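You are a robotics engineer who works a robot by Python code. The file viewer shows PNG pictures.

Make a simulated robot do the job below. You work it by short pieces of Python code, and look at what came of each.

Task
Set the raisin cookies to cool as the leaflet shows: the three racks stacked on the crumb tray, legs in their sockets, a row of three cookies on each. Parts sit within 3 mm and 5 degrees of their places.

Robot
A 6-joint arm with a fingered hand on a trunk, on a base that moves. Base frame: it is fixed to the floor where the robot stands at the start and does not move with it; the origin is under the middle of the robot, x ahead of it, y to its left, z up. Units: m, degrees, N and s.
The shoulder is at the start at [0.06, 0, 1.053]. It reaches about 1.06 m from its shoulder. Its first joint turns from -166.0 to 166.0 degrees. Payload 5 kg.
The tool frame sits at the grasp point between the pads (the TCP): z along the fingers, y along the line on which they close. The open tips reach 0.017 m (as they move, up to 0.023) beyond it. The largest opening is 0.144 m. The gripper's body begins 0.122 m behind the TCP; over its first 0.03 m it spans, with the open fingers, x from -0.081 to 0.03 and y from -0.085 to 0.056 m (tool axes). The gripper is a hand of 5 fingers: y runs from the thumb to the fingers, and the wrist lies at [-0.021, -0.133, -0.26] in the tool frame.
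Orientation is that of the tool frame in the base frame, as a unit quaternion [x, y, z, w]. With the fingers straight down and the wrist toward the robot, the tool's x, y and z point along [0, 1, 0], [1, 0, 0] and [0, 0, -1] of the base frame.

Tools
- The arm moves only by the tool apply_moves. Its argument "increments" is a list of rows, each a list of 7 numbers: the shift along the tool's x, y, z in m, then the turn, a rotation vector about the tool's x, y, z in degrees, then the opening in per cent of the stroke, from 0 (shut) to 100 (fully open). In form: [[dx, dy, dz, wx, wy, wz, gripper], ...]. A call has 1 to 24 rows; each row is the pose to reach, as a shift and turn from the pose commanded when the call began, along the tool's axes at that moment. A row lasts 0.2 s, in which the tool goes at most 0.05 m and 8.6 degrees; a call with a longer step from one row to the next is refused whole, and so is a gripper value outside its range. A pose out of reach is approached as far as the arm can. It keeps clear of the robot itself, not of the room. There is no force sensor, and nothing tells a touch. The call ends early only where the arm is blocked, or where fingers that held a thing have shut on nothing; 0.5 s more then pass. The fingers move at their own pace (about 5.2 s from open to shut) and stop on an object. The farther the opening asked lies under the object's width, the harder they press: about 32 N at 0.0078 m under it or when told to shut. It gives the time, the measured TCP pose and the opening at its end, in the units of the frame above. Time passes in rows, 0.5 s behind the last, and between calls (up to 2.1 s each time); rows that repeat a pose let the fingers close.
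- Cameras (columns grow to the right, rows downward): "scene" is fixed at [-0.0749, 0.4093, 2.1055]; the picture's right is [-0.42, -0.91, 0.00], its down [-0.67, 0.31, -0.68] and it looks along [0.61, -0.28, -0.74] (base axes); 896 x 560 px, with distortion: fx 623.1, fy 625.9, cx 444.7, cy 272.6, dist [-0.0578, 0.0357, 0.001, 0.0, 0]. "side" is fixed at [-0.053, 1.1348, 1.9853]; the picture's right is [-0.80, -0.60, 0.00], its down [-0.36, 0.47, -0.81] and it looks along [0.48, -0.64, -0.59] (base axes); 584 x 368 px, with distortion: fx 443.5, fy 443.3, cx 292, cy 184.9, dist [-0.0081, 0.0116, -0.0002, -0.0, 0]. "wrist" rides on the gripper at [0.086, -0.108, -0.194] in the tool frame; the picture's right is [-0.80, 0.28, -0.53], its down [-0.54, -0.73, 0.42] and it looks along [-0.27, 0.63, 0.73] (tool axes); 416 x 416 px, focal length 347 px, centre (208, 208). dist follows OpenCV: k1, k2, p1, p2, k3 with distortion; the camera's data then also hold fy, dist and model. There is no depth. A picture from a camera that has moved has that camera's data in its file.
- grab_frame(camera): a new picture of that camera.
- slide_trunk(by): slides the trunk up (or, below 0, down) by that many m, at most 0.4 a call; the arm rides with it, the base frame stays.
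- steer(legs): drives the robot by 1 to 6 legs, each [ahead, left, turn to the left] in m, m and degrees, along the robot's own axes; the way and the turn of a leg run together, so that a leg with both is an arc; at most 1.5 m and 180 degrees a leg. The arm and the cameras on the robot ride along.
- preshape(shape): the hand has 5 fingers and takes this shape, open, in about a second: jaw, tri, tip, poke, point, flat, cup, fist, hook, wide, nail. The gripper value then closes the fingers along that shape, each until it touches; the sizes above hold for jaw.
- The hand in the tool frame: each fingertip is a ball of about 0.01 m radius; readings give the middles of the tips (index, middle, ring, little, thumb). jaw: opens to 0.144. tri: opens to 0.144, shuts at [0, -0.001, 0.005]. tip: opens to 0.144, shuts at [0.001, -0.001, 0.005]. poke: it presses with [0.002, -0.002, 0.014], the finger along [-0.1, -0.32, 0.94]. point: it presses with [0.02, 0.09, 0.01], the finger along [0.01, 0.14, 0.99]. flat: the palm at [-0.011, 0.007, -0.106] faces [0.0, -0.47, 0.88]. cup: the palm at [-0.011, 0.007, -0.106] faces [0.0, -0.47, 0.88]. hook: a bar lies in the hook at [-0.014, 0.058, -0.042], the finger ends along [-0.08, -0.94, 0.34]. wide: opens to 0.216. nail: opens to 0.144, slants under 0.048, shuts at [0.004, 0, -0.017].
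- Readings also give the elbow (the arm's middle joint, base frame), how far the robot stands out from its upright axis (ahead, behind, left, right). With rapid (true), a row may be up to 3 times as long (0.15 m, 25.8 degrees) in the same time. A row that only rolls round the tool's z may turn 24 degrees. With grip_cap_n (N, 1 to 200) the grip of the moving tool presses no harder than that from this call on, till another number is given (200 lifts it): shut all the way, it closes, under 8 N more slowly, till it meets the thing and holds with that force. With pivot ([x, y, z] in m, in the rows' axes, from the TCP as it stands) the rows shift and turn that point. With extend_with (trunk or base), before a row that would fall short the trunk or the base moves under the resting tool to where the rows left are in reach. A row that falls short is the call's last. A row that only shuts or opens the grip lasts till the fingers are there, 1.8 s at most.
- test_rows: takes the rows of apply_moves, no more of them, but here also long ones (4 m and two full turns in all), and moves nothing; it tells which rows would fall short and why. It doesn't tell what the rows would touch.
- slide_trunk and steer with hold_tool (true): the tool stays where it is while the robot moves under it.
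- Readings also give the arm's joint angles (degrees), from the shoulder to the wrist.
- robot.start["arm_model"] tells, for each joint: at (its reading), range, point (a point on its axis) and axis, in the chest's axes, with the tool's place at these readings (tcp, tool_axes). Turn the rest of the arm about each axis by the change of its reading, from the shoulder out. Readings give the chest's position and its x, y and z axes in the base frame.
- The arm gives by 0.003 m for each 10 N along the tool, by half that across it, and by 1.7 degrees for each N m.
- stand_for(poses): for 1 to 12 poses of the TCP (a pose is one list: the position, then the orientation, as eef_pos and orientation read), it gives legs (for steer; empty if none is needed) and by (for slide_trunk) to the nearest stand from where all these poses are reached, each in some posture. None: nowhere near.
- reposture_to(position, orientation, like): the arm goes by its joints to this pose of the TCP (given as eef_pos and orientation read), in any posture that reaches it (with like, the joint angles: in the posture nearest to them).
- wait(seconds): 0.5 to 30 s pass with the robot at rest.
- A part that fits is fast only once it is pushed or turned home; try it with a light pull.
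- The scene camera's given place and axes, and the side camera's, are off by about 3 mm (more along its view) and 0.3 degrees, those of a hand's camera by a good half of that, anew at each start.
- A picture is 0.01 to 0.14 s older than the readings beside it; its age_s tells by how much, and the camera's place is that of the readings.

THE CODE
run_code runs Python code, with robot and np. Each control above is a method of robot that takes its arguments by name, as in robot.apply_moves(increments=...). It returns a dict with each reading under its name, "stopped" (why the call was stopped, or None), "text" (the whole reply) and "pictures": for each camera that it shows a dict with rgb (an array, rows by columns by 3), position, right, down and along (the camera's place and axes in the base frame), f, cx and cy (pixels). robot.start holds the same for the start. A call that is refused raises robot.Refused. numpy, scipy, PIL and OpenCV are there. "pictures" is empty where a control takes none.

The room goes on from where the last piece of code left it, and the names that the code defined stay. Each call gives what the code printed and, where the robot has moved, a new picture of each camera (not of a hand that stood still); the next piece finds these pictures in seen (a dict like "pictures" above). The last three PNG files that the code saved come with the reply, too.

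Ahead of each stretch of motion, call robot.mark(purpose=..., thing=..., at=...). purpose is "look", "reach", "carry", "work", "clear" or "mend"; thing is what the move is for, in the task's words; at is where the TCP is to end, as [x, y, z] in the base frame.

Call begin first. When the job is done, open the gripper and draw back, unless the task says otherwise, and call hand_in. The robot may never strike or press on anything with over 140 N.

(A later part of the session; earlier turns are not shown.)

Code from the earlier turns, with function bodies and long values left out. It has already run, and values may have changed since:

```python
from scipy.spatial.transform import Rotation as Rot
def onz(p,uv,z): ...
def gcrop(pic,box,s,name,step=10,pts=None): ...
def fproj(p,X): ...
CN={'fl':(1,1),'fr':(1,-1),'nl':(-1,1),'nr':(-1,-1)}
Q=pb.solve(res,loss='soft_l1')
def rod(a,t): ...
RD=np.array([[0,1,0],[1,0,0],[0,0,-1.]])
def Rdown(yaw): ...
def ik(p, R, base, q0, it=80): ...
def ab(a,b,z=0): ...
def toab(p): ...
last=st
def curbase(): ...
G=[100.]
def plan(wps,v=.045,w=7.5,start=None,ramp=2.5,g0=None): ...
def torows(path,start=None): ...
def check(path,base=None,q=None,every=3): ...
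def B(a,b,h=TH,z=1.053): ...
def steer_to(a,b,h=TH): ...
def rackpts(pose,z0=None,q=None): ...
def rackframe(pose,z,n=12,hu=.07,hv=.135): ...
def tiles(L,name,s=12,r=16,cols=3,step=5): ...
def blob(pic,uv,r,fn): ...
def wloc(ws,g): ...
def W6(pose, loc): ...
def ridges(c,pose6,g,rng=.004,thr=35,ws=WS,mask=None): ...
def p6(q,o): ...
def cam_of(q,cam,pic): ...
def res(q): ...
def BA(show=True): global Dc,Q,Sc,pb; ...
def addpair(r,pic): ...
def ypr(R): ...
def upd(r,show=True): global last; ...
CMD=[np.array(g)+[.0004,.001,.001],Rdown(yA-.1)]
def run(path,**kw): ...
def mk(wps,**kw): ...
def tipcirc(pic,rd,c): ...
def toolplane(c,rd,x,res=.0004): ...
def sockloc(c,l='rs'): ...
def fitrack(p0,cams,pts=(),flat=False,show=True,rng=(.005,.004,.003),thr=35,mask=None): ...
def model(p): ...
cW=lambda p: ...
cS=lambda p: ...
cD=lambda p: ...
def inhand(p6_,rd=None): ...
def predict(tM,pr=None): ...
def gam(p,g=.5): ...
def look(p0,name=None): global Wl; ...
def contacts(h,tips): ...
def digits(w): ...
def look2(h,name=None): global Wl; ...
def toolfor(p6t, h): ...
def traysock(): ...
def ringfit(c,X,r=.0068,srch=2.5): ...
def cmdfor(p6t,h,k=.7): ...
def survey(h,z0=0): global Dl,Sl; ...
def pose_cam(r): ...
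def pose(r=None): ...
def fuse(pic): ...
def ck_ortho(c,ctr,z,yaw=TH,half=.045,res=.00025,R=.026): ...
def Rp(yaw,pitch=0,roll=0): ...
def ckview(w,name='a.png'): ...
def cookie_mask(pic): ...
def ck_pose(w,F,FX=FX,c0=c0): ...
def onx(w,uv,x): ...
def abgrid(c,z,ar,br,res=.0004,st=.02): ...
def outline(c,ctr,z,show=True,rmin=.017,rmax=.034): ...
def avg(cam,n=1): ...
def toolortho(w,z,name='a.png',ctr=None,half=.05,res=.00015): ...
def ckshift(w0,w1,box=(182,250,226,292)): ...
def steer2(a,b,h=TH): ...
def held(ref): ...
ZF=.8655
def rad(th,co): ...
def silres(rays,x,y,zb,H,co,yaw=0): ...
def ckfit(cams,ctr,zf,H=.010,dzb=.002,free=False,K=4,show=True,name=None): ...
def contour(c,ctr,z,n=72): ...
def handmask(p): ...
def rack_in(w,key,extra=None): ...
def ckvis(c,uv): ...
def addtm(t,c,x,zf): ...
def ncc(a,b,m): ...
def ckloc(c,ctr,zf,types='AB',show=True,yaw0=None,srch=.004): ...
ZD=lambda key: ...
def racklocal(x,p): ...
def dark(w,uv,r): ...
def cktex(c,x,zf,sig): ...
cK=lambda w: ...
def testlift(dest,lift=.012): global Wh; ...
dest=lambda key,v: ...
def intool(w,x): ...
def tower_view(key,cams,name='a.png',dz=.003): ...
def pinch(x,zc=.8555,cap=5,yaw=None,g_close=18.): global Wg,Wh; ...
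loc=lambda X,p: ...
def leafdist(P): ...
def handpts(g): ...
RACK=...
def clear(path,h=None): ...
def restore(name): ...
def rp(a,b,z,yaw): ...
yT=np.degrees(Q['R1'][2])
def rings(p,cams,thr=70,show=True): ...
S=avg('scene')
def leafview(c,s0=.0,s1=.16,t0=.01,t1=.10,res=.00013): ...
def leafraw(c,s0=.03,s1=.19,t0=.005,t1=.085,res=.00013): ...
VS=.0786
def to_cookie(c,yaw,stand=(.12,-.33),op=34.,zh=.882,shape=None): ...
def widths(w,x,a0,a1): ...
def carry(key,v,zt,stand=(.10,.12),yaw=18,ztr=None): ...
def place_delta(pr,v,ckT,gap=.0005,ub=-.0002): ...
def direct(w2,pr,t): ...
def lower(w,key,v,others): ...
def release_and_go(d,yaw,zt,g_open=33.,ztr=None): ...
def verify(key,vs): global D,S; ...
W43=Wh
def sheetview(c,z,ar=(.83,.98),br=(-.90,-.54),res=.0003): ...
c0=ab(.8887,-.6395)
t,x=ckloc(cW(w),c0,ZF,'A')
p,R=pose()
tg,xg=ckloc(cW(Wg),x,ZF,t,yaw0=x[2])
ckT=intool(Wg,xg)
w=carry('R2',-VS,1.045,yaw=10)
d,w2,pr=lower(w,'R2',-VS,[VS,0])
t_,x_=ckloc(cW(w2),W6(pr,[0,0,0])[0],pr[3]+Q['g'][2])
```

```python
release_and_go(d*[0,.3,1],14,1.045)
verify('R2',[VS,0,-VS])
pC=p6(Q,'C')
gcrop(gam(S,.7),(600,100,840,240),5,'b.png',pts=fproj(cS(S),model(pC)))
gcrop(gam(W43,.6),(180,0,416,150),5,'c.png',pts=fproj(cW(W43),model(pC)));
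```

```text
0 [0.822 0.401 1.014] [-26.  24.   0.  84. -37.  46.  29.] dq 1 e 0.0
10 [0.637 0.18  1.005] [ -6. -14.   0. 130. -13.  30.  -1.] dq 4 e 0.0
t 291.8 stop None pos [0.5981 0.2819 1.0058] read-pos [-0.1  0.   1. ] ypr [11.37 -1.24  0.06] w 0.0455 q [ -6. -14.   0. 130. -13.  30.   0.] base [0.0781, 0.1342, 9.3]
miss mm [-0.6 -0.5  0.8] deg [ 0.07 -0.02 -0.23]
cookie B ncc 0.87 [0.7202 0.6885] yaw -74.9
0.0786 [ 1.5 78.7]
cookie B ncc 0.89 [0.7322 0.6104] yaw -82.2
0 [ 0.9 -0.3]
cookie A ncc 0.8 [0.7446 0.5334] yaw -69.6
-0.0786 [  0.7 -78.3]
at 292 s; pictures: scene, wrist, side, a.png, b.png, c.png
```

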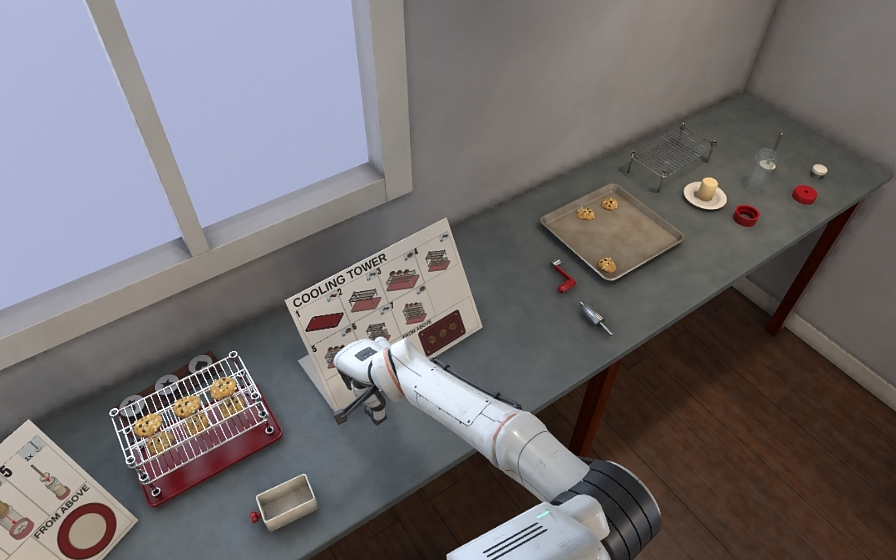

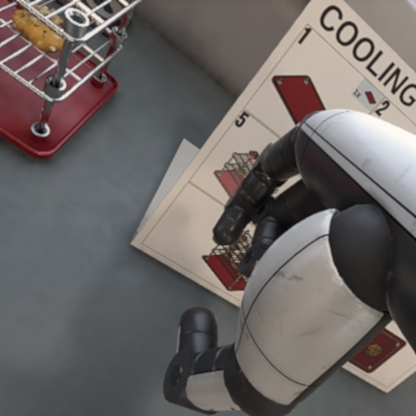

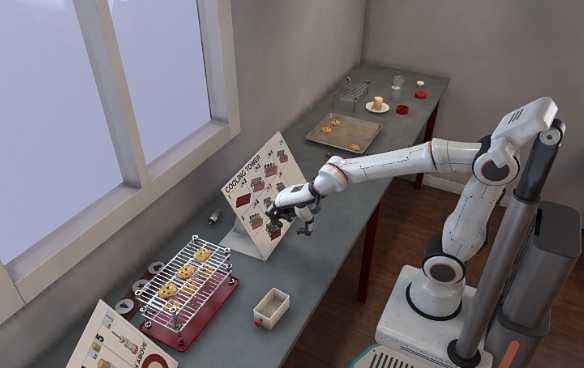

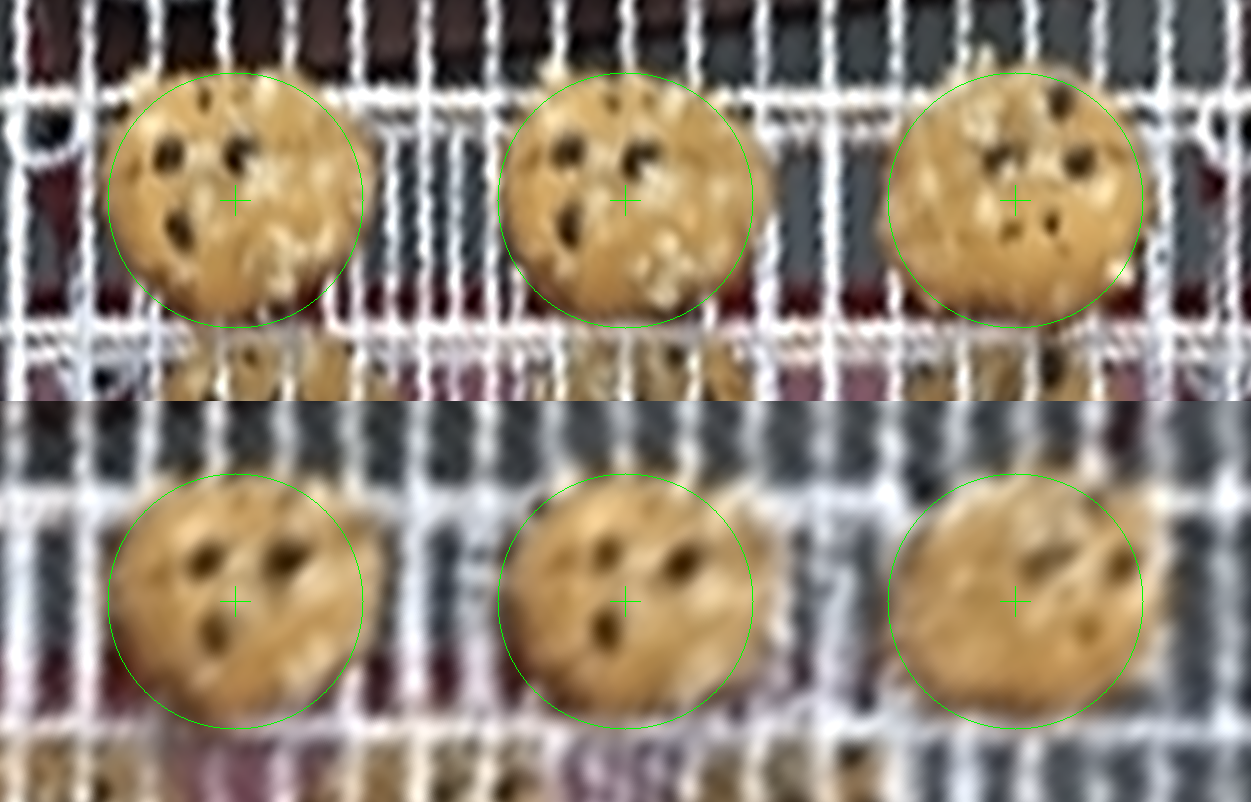

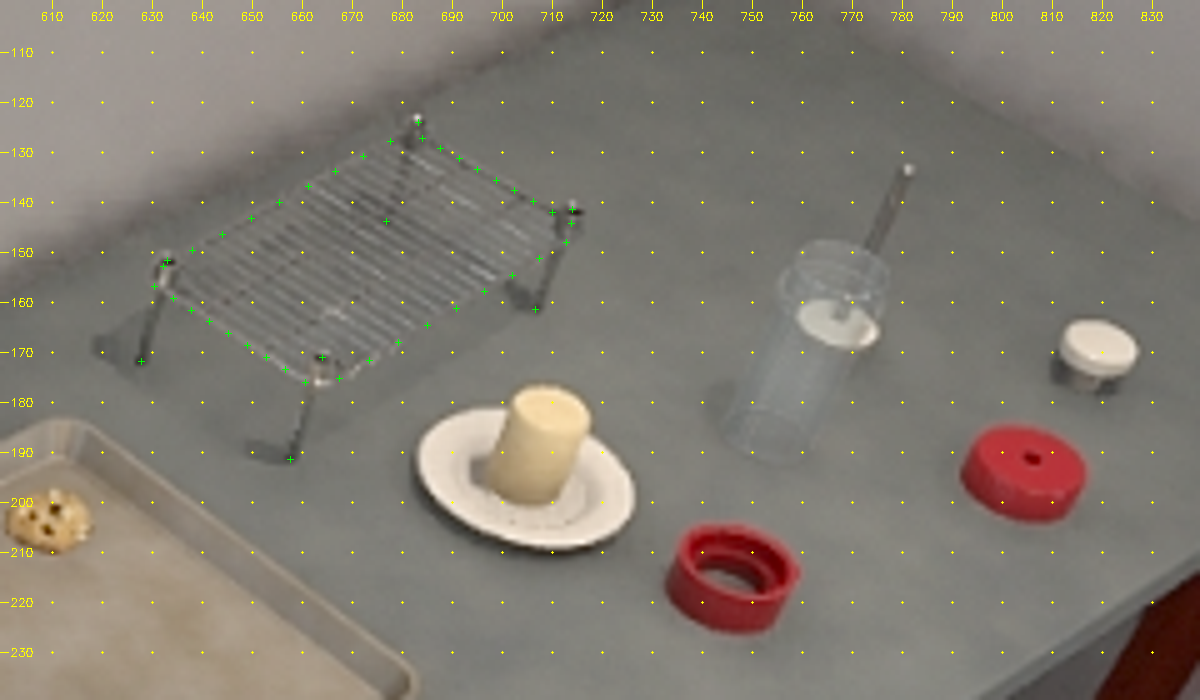

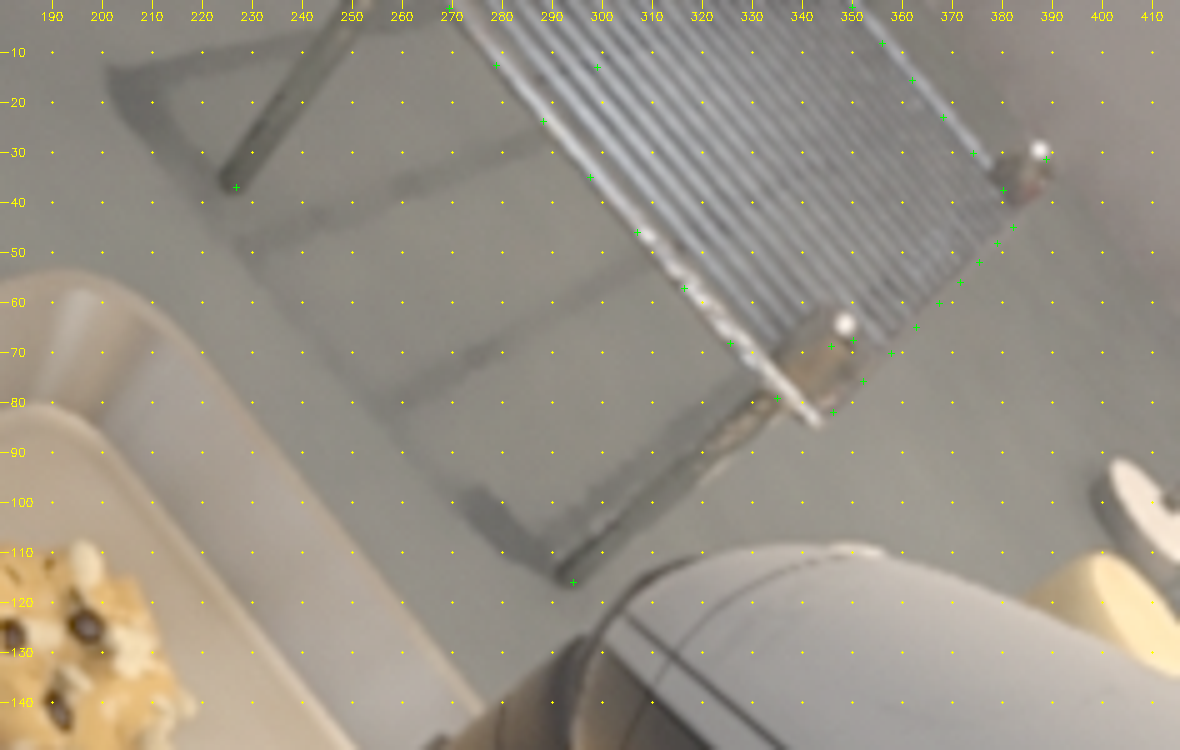

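```python
yawC=np.degrees(pC[2]);RC_=Rp(yawC,-2.5);hC=W6(pC,[-.001,.015,.087])[0];gC=W6(pC,[-.001,.015,.05])[0]
print(ik(gC,RC_,B(.10,-.84),[20,40,0,70,10,40,-40]),ik(hC+[0,0,.04],RC_,B(.10,-.84),[20,40,0,70,10,40,-40]))
robot.mark(purpose='reach',thing='third rack',at=gC.tolist())
steer2(.10,-.84)
upd(robot.preshape(shape='wide'));G[0]=100.
pa=mk([(ab(.85,-1.02,1.0),RC_,77),(hC+[-.004,.003,.022],RC_,76),(hC,RC_,76)]);check(pa,every=4);run(pa)
print(last['fingertips'])
w=avg('wrist');WC1=w
pCw=fitrack(pC,[cW(w)],flat=True,thr=25)
gcrop(gam(w,.7),(0,0,416,416),3,'a.png',step=20,pts=fproj(cW(w),model(pCw)));print('tcp in rack',loc(pose()[0],pCw))
```

```text
(array([ 23.927 ,  43.587 ,   0.    ,  68.126 ,  18.9557,  41.5018, -57.0363]), np.float64(1.957913216530246e-06)) (array([ 23.9291,  40.4315,   0.    ,  62.4138,  11.4171,  50.8261, -53.3226]), np.float64(8.156790272912736e-07))
t 296.6 stop None pos [ 0.7551 -0.6668  1.0063] read-pos [-0.4 -0.3  0.8] ypr [11.38 -1.23  0.18] w 0.0455 q [ -6. -14.   0. 130. -13.  30.   0.] base [0.2375, -0.8162, 9.4]
t 297.5 stop None pos [ 0.7553 -0.6648  1.0061] read-pos [ 0.5 -0.5 -0. ] ypr [11.53 -1.29  0.12] w 0.206 q [ -6. -14.   0. 130. -13.  30.   0.] base [0.2374, -0.8158, 9.4]
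0 [ 0.646 -0.795  1.006] [ -3. -12.   0. 128.  -9.  30.  -5.] dq 5 e 0.0
4 [ 0.752 -0.917  1.005] [ 13.   6.   0. 109.  13.  33. -40.] dq 7 e 0.0
8 [ 0.87  -1.039  0.997] [ 22.  30.   0.  78.  14.  44. -52.] dq 9 e 0.0
11 [ 0.914 -1.081  0.95 ] [ 24.  42.   0.  66.  15.  46. -55.] dq 1 e 0.0
t 301.1 stop None pos [ 1.081  -0.9149  0.9504] read-pos [ 0.7  0.  -0.1] ypr [12.57 -2.35  0.12] w 0.1653 q [ 24.  42.   0.  66.  15.  46. -54.] base [0.2374, -0.8158, 9.4]
miss mm [1.6 0.8 0.3] deg [ 0.08  0.17 -0.02]
[[0.0076, 0.0919, -0.0011], [-0.0152, 0.0937, 0.0007], [-0.0395, 0.0928, -0.0065], [-0.0615, 0.0905, -0.0332], [0.0003, -0.0934, -0.0031]]
pose [ 1.0838 -0.9322  0.8627] deg [12.59  0.01  0.  ] n [40] med 0.31 pts [] sd [0.0002 0.0001 0.0016 0.0003 0.001  0.001 ]
tcp in rack [0.001  0.0174 0.0877]
at 301 s; pictures: scene, wrist, side, a.png
```

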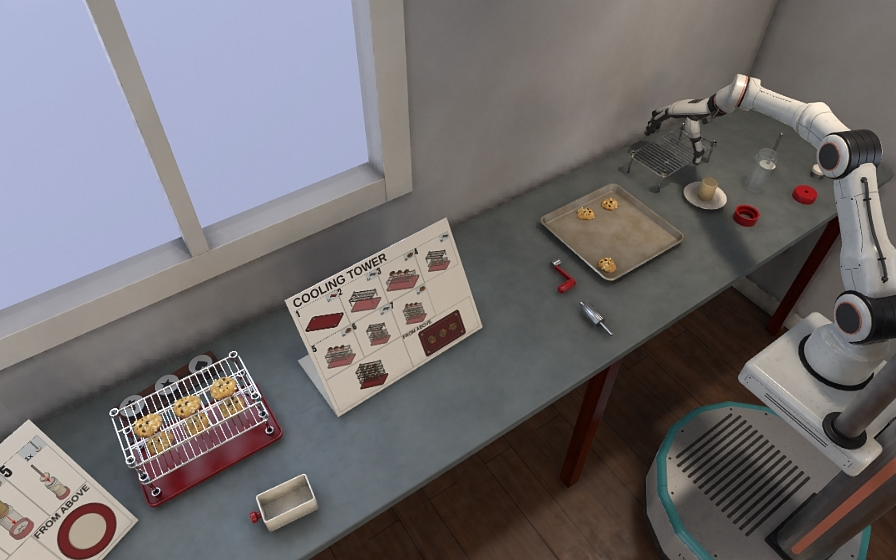

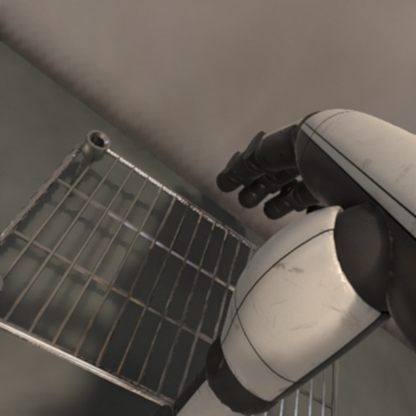

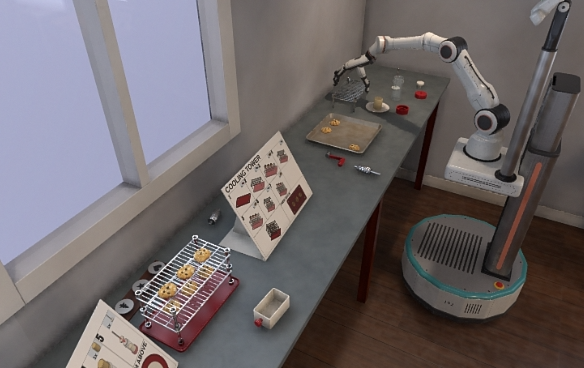

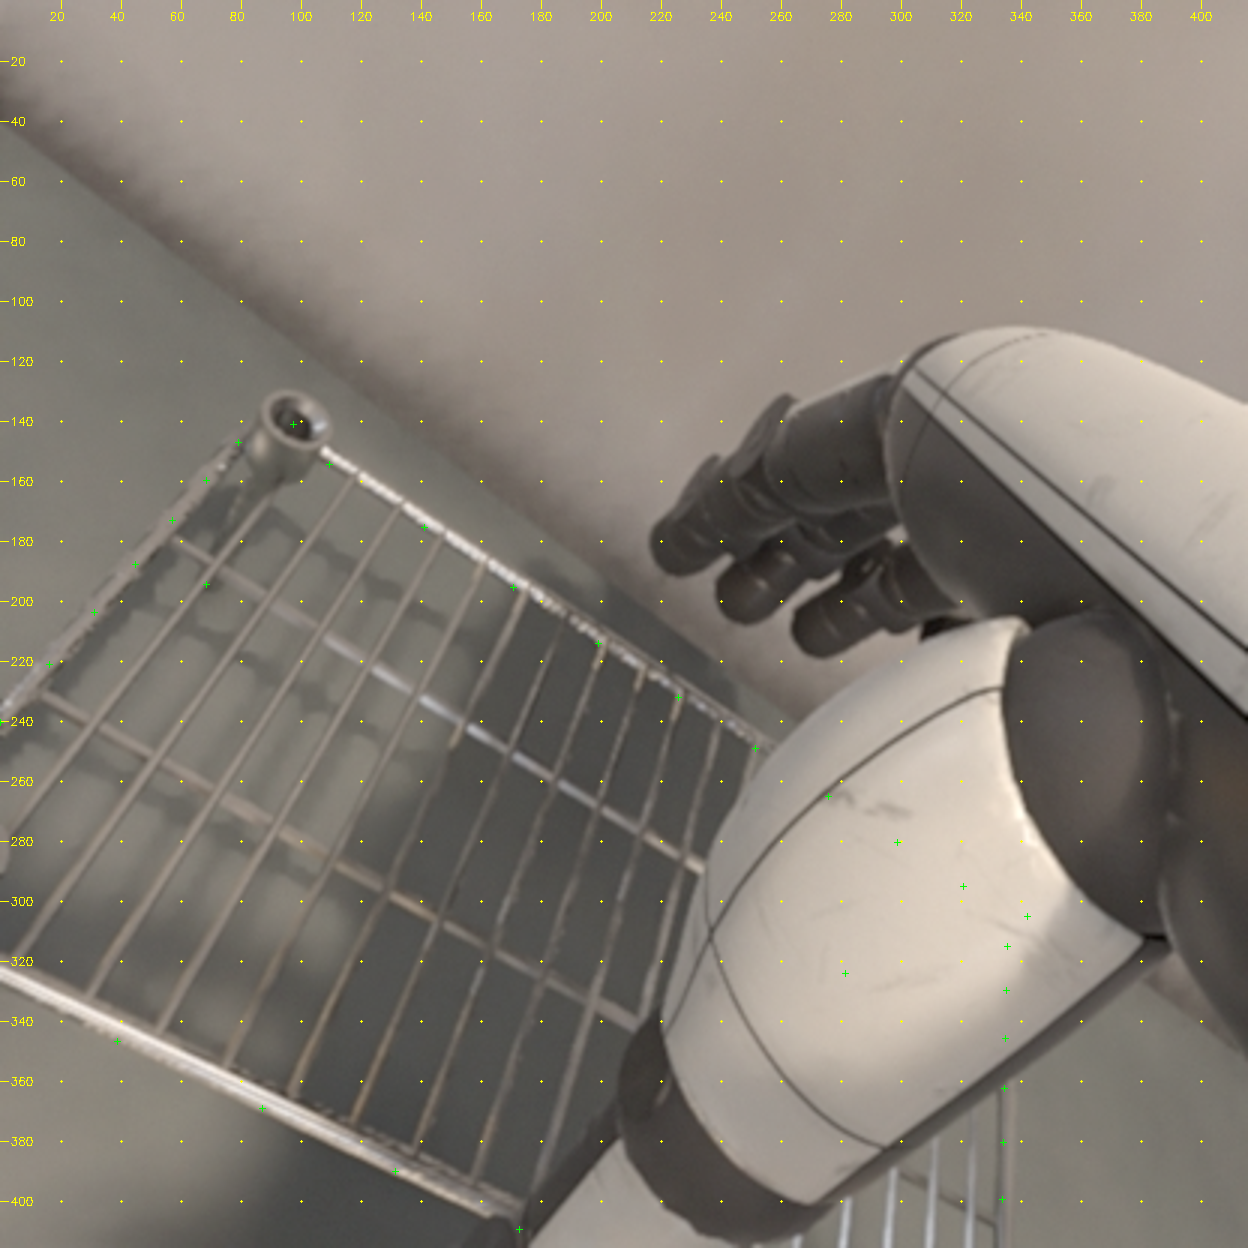

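```python
cr=-.6*(pose()[0]-CMD[0])
g3=W6(pCw,[-.0018,.0148,.0505])[0]+cr
pb=mk([(g3+[0,0,.022],RC_,None),(g3,None,73)],v=.011)
pb+=[(g3,RC_,67.),(g3,RC_,50.),(g3,RC_,50.)]
run(pb,grip_cap_n=6)
print(last['fingertips'])
def look3(h,name=None,thr=18):
    global Wl
    Wl=avg('wrist');c=cW(Wl);best=None
    for dz,tu,tv in [(0,0,0),(.004,0,0),(.002,-3,1),(.002,3,0),(.002,-6,3),(.004,0,3),(.004,3,2)]:
        pp=predict((h[0]+[0,0,dz],h[1]@rod(np.array([1.,0,0]),np.radians(tu))@rod(np.array([0,1.,0]),np.radians(tv))))
        p=fitrack(pp,[c],show=False,thr=thr);ws,uv,n=ridges(c,p,Q['g'],.003,thr)
        sc=(np.abs(((fproj(c,W6(p,wloc(ws,Q['g'])))-uv)*n).sum(1))<.35).sum() if len(ws) else 0
        if best is None or sc>best[0]+2: best=(sc,p)
    p=best[1];print('score',best[0],'pose',p[[0,1,3]],np.degrees(p[[2,4,5]]).round(2));h=inhand(p);print('legs z',W6(p,[sockloc(c,'leg') for c in CN])[:,2]-.001);contacts(h,last['fingertips'])
    if name: gcrop(gam(Wl,.7),(0,60,400,416),3,name,step=20,pts=fproj(cW(Wl),model(p)))
    return p,h
pp,h=look3(inhand(pCw),'a.png')
```

```text
t 304.3 stop None pos [ 1.0789 -0.9173  0.916 ] read-pos [ 0.4 -0.3 -0.9] ypr [12.56 -2.42  0.13] w 0.1428 q [ 24.  43.   0.  69.  19.  42. -57.] base [0.2374, -0.8158, 9.4]
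miss mm [1.  1.2 2.9] deg [ 0.11  0.11 -0.03]
[[0.0097, 0.0873, 0.0023], [-0.0151, 0.0789, 0.0042], [-0.0387, 0.0828, -0.0007], [-0.0595, 0.072, -0.0219], [0.0006, -0.0849, 0.0019]]
in hand: centre [-15.5   2.1 -11.7] rot(u,v,z) [-0.12  2.42  0.03]
score 51 pose [ 1.0812 -0.9326  0.8627] [12.53  0.1   0.61]
in hand: centre [-15.5   0.2 -11.7] rot(u,v,z) [-0.02  3.03 -0.04]
legs z [0.8622 0.8618 0.8635 0.8631]
out/below mm [(17.7, 9.4), (9.4, 11.7), (13.1, 6.6), (1.2, -14.0), (14.3, 18.1)]
at 304 s; pictures: scene, wrist, side, a.png
```

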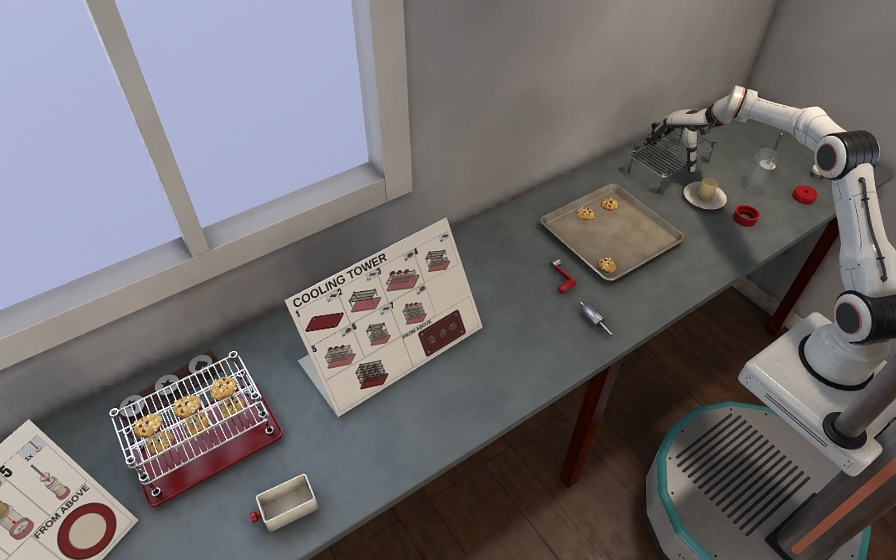

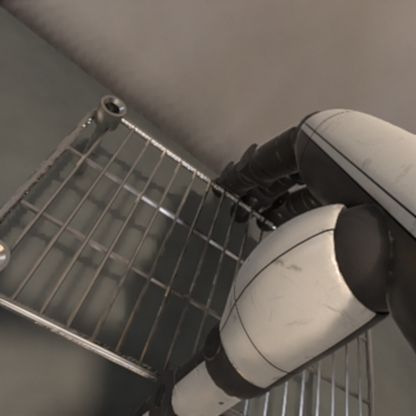

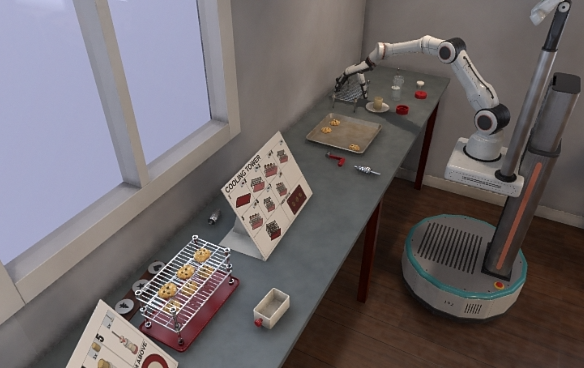

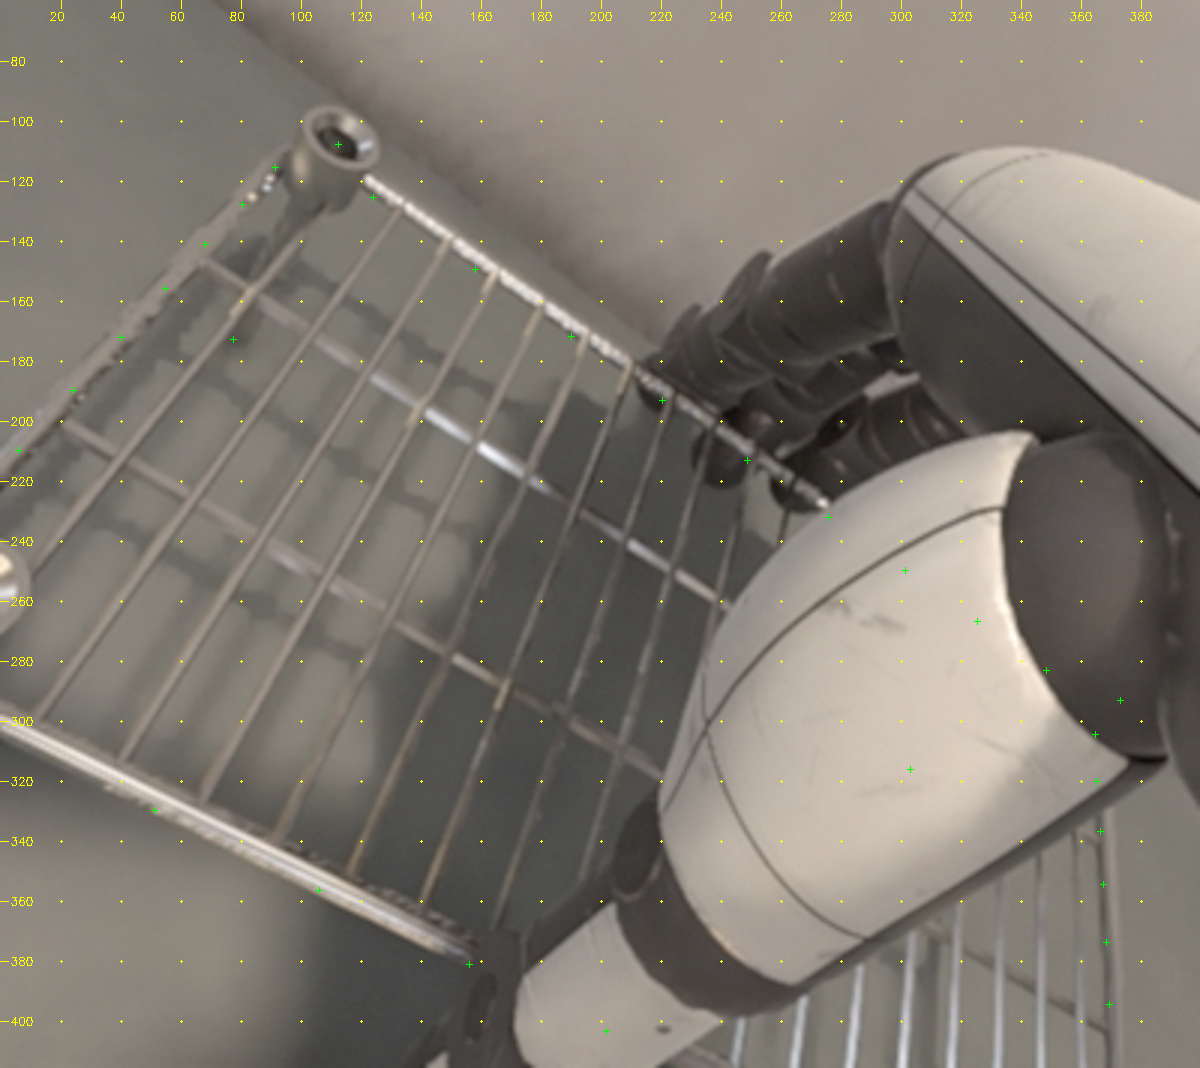

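```python
Q['R3']=np.array([.7313,.6106,.161,1.0114])
robot.mark(purpose='carry',thing='third rack',at=W6(p6(Q,'R3'),[0,.015,.055])[0].tolist())
run(mk([(CMD[0]+[0,0,.020],None,None)],v=.008))
pp,h=look3(h,'a.png');print(last['fingertips'])
```

```text
t 305.5 stop None pos [ 1.078  -0.9166  0.9332] read-pos [-0.8 -0.5  0. ] ypr [12.53 -2.4   0.24] w 0.1417 q [ 24.  42.   0.  68.  17.  44. -56.] base [0.2374, -0.8158, 9.4]
miss mm [0.1 2.  0.1] deg [ 0.21  0.15 -0.05]
score 48 pose [ 1.08   -0.9358  0.8791] [12.38 -3.18  1.09]
in hand: centre [-15.5  -0.5 -10.9] rot(u,v,z) [-3.42  3.49 -0.12]
legs z [0.871  0.885  0.8733 0.8873]
out/below mm [(18.9, 5.8), (10.2, 10.2), (12.6, 7.8), (1.9, -12.7), (15.2, 17.0)]
[[0.0079, 0.0879, 0.0017], [-0.0151, 0.0789, 0.0042], [-0.0393, 0.0815, 0.0005], [-0.0595, 0.072, -0.0219], [0.0006, -0.0866, 0.0018]]
at 306 s; pictures: scene, wrist, side, a.png
```

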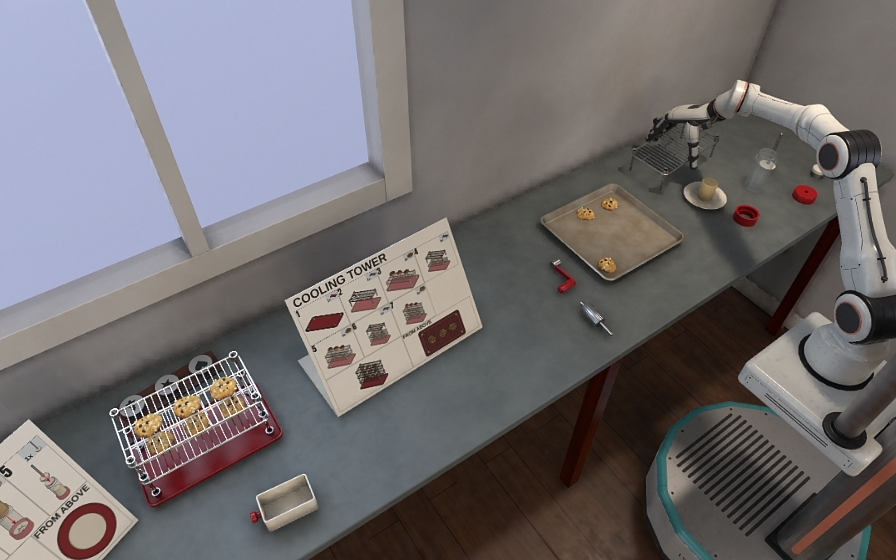

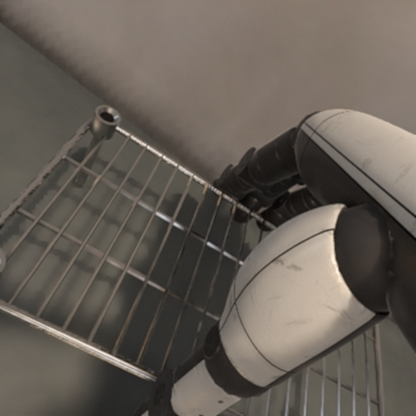

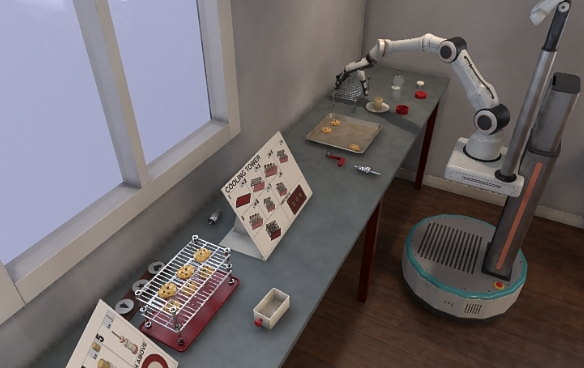

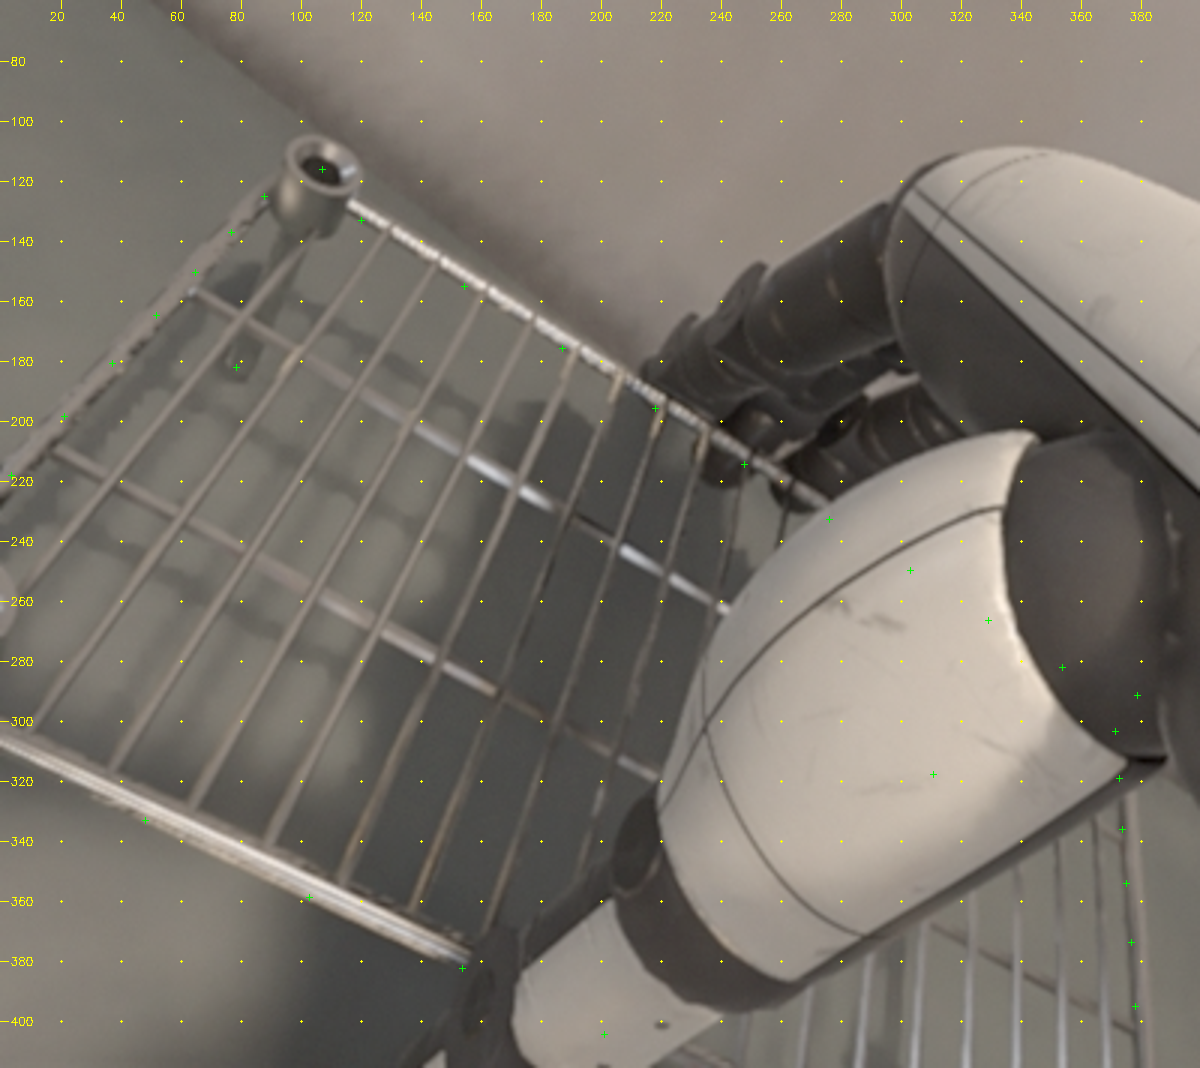

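```python
ha=(h[0],h[1]@rod(np.array([1.,0,0]),np.radians(-3))@rod(np.array([0,1.,0]),np.radians(1)))
w0=toolfor(rp(.912,-1.09,.925,12.4),h);w1=toolfor(rp(.875,-.93,.952,11),ha);w2_=toolfor(rp(.635,-.78,.955,9.4),ha)
pc=mk([(*w0,None),(*w1,None),(*w2_,None)],v=.036,w=3,ramp=3.5);check(pc,every=5)
run(pc)
pp,h=look3(ha,'a.png');print(last['fingertips'])
```

```text
0 [ 0.912 -1.083  0.943] [ 24.  42.   0.  67.  17.  45. -56.] dq 1 e 0.0
5 [ 0.894 -0.959  1.005] [ 16.  29.   0.  80.  18.  42. -45.] dq 5 e 0.0
10 [ 0.784 -0.824  1.01 ] [  4.   7.   0. 108.  13.  28. -25.] dq 6 e 0.0
15 [ 0.645 -0.765  1.011] [ -5. -15.   0. 131.  -1.  25.  -3.] dq 3 e 0.0
16 [ 0.636 -0.763  1.011] [ -5. -16.   0. 133.  -2.  25.  -2.] dq 1 e 0.0
t 309.9 stop None pos [ 0.7526 -0.6466  1.0109] read-pos [ 0.8  0.3 -0.2] ypr [ 9.34 -4.3   6.52] w 0.1428 q [ -5. -16.   0. 132.  -2.  25.  -2.] base [0.2374, -0.8158, 9.4]
miss mm [-0.9  1.3 -0. ] deg [0.06 0.2  0.12]
score 27 pose [ 0.7571 -0.6634  0.9517] [9.01 0.58 0.75]
in hand: centre [-17.2   2.9  -7.6] rot(u,v,z) [-5.94  5.02 -0.64]
legs z [0.9522 0.9496 0.9538 0.9512]
out/below mm [(14.6, 1.1), (6.6, 4.7), (11.3, 1.7), (-1.8, -15.9), (17.0, 15.2)]
[[0.0083, 0.0873, 0.0037], [-0.0151, 0.0789, 0.0042], [-0.0395, 0.0836, -0.001], [-0.0595, 0.072, -0.0219], [0.0005, -0.0849, 0.0018]]
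at 310 s; pictures: scene, wrist, side, a.png
```

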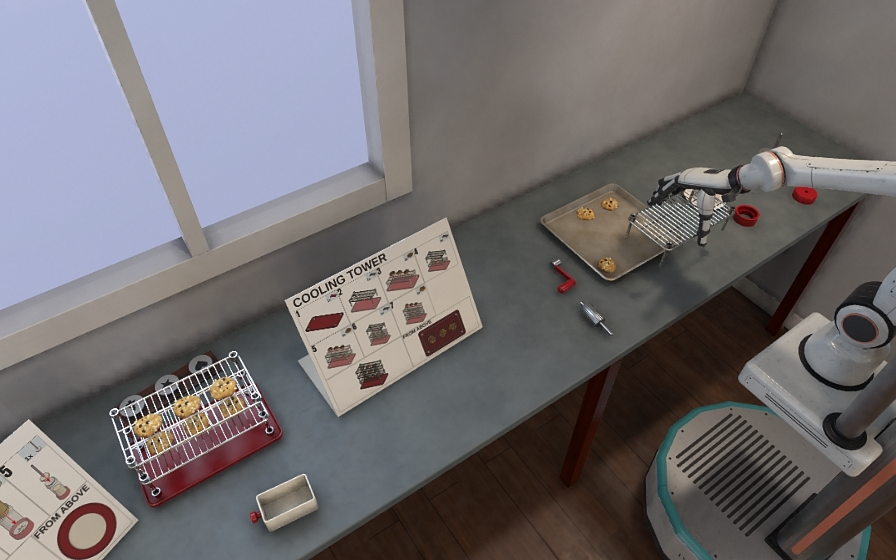

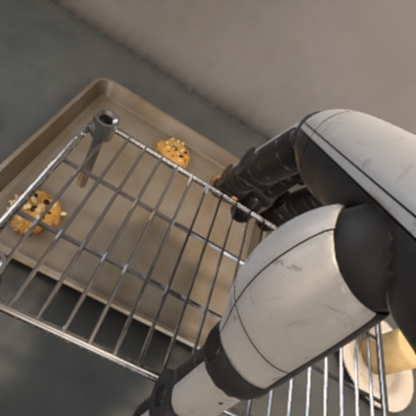

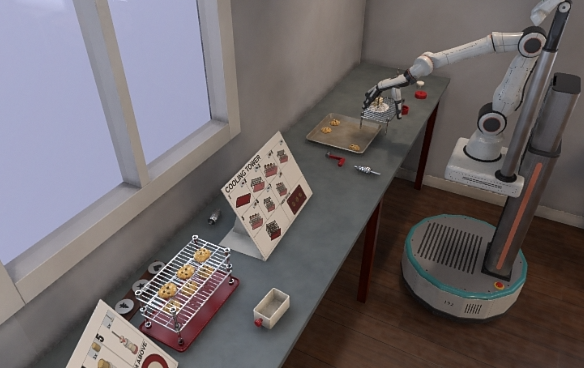

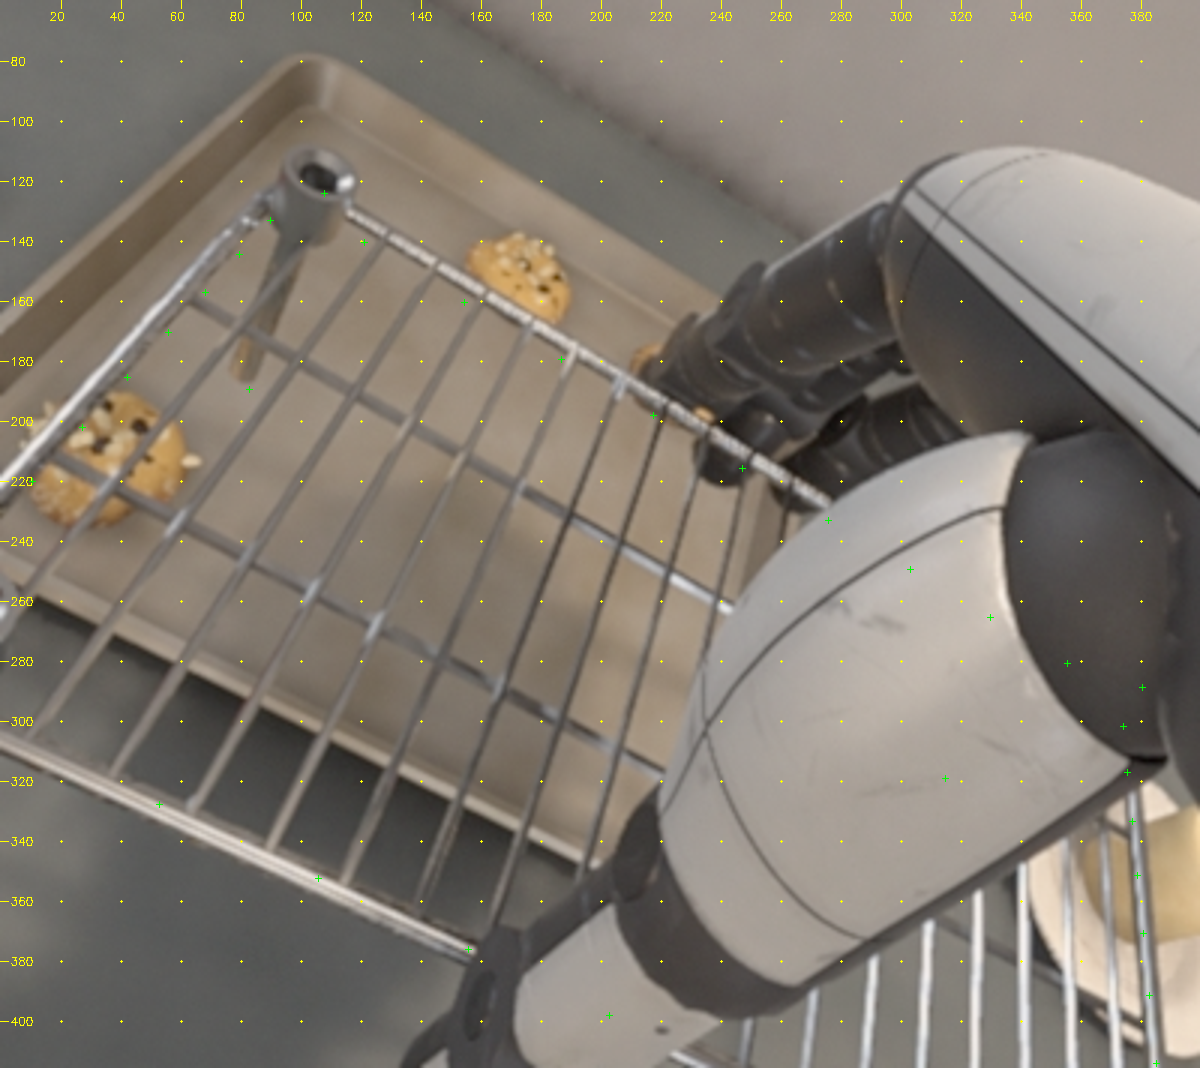

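```python
h=(np.array([-.015,.0005,-.012]),RD.T@Rot.from_rotvec([-4.8,3.5,0],degrees=True).as_matrix())
steer2(.095,.13,9.3)
pp,h=look2(h,'a.png');print(last['fingertips'])
```

```text
t 315.0 stop None pos [0.5877 0.3076 1.0105] read-pos [0.8 1.  0.1] ypr [ 9.45 -4.34  6.54] w 0.1438 q [ -5. -16.   0. 132.  -2.  25.  -3.] base [0.0675, 0.141, 9.5]
score 53 pose [0.5919 0.2961 0.9555] [ 9.57  3.89 -1.2 ]
in hand: centre [-15.3   1.7 -11.5] rot(u,v,z) [-2.64  3.14 -0.25]
legs z [0.9653 0.9482 0.9627 0.9456]
out/below mm [(15.4, 7.8), (8.5, 12.9), (12.5, 7.1), (-0.1, -12.2), (14.5, 17.5)]
[[0.0075, 0.0866, 0.0021], [-0.0149, 0.0794, 0.0058], [-0.0395, 0.0836, -0.001], [-0.0595, 0.072, -0.0219], [0.0014, -0.0836, 0.0022]]
at 315 s; pictures: scene, wrist, side, a.png
```

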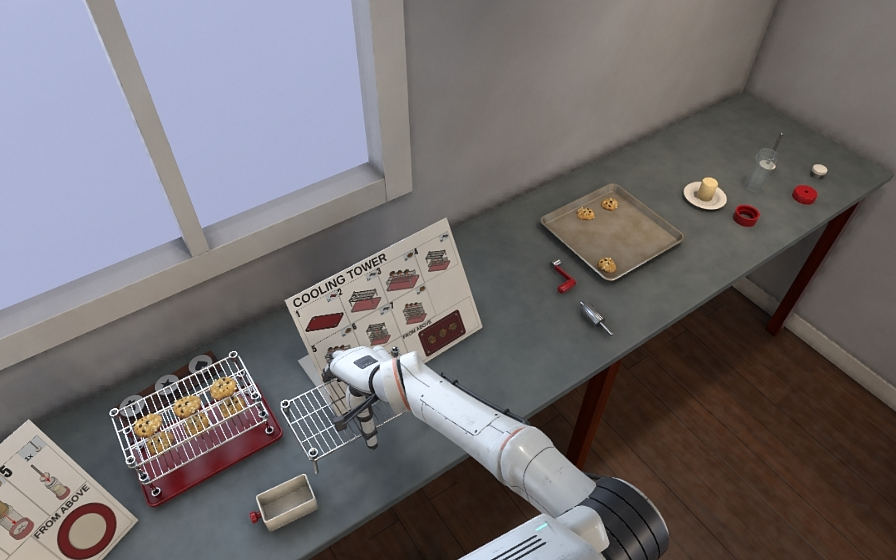

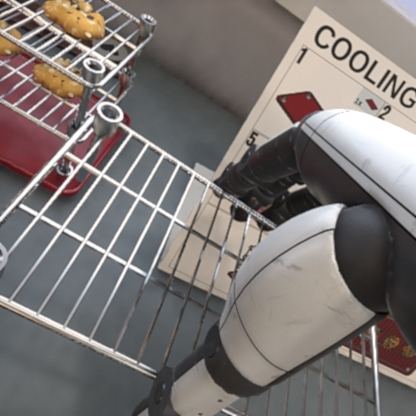

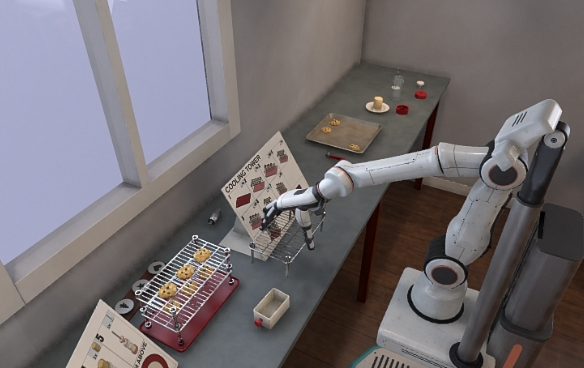

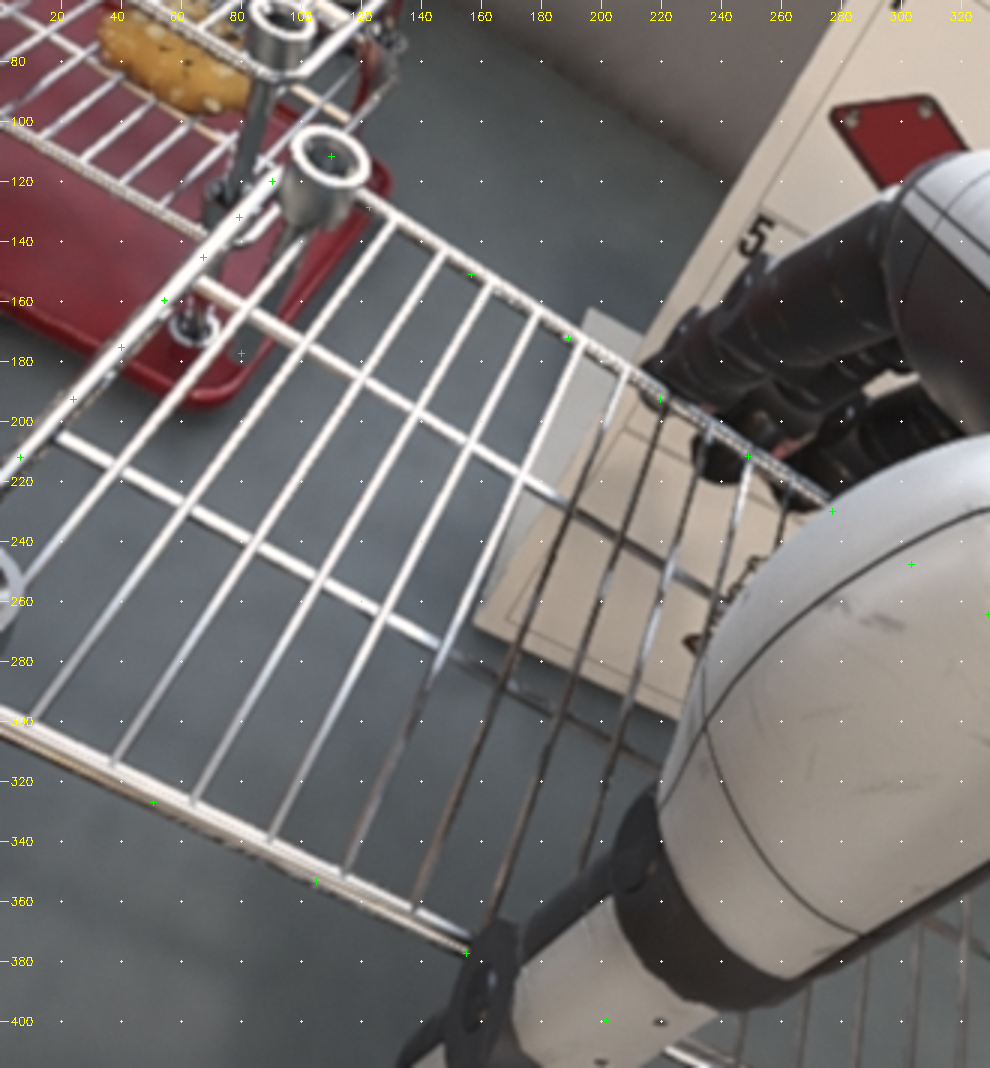

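```python
w1=toolfor(rp(.635,.28,1.03,yT)+[0,0,0,0,.02,0],h);w2_=toolfor(rp(.72,.44,1.06,yT),h);w3=cmdfor(np.array([.7305,.6103,.161,1.046,0,0]),h,k=0)
pc=mk([(*w1,None),(*w2_,None),(*w3,None)],v=.036,w=3,ramp=3.5);clear(pc,h);check(pc,every=5)
print([(round(toab(W6(predict(h,x[:2]),[.064,.129,0])[0])[0],3),round(W6(predict(h,x[:2]),RACK)[:,2].min(),3)) for x in pc][3:10])
run(pc)
pp,h=survey(h);print(last['fingertips'])
cams=[('W',cW(Wl)),('S',cS(Sl)),('D',cD(Dl))]
pts=rings(pp,cams);pf2=fitrack(pp,[],[x for x in pts if x[0]['f']>400],rng=(.003,))
pts1=rings(p6(Q,'R2'),cams)
a_=onz(cW(Wl),pts[0][2],pf2[3]+.0803);b_=onz(cW(Wl),pts1[0][2],Q['R2'][3]+.0803);print('wrist rel',(a_-b_)*1e3)
```

```text
[(68, 68), (76, 77), (87, 88), (94, 97), (97, 99), (100, 94), (109, 85), (122, 79), (139, 81), (158, 91), (173, 102), (184, 105), (192, 111), (199, 115), (202, 116)]
0 [0.629 0.213 1.018] [ -6. -17.   0. 132.  -5.  27.   0.] dq 3 e 0.0
5 [0.645 0.335 1.096] [-27. -10.   0. 114. -35.  47.  28.] dq 4 e 0.0
10 [0.74  0.471 1.113] [-35.  14.   0.  84. -42.  57.  33.] dq 7 e 0.0
14 [0.82  0.497 1.1  ] [-33.  29.   0.  65. -40.  61.  27.] dq 2 e 0.0
[(np.float64(0.696), np.float64(1.016)), (np.float64(0.702), np.float64(1.031)), (np.float64(0.711), np.float64(1.04)), (np.float64(0.724), np.float64(1.047)), (np.float64(0.74), np.float64(1.053)), (np.float64(0.758), np.float64(1.058)), (np.float64(0.78), np.float64(1.06))]
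t 319.1 stop None pos [0.7259 0.6265 1.1006] read-pos [ 0.5 -0.  -0.2] ypr [ 9.46 -3.11  2.57] w 0.1436 q [-33.  29.   0.  65. -40.  61.  26.] base [0.0676, 0.1409, 9.5]
miss mm [-0.9  0.8  0.4] deg [-0.07  0.02  0.06]
score 68 pose [0.7289 0.6108 1.0467] [9.59 0.18 0.31]
in hand: centre [-15.7   1.3 -11.8] rot(u,v,z) [-2.38  3.42  0.05]
legs z [1.0468 1.046  1.0475 1.0466]
out/below mm [(14.6, 9.0), (9.4, 11.4), (12.7, 8.3), (-0.0, -12.5), (15.7, 18.4)]
[[0.0082, 0.0852, 0.0033], [-0.0157, 0.0799, 0.0044], [-0.038, 0.0834, 0.0005], [-0.0595, 0.072, -0.0219], [0.0002, -0.0854, 0.0021]]
W fl 148 [0.75 0.3 ] * | 
S fl 144 [-0.06 -0.77] * | S fr 157 [-0.7  -0.65] * | S nl 159 [-0.06 -0.5 ] * | S nr 45 [-2.61 -0.75]  | 
D fl 115 [-0.76 -0.02] * | D fr 35 [ 0.8  -1.08]  | D nl 125 [-0.68  0.27] * | D nr 105 [-0.92 -0.16] * | 
pose [0.7322 0.6111 1.0456] deg [ 9.61 -0.07 -0.04] n [] med 0.42 pts [-0.8  1.1  0.8 -1.2  0.1 -0.5  0.1  0.4 -0.6 -0.4  0.7  0.9] sd [0.0004 0.0002 0.0018 0.0004 0.0024 0.0032]
W fl 119 [0.42 0.77] * | 
S fl 114 [ 0.11 -0.21] * | S fr 54 [ 0.39 -0.44]  | S nl 159 [-0.07 -0.08] * | S nr 35 [1.39 2.83]  | 
D fl 128 [-0.18 -0.23] * | D fr 65 [-0.22 -0.24]  | D nl 76 [-0.07 -0.23] * | D nr 106 [ 0.11 -0.09] * | 
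wrist rel [ -0.9113   0.974  104.3823]
at 319 s; pictures: scene, wrist, side, a.png, b.png, c.png
```

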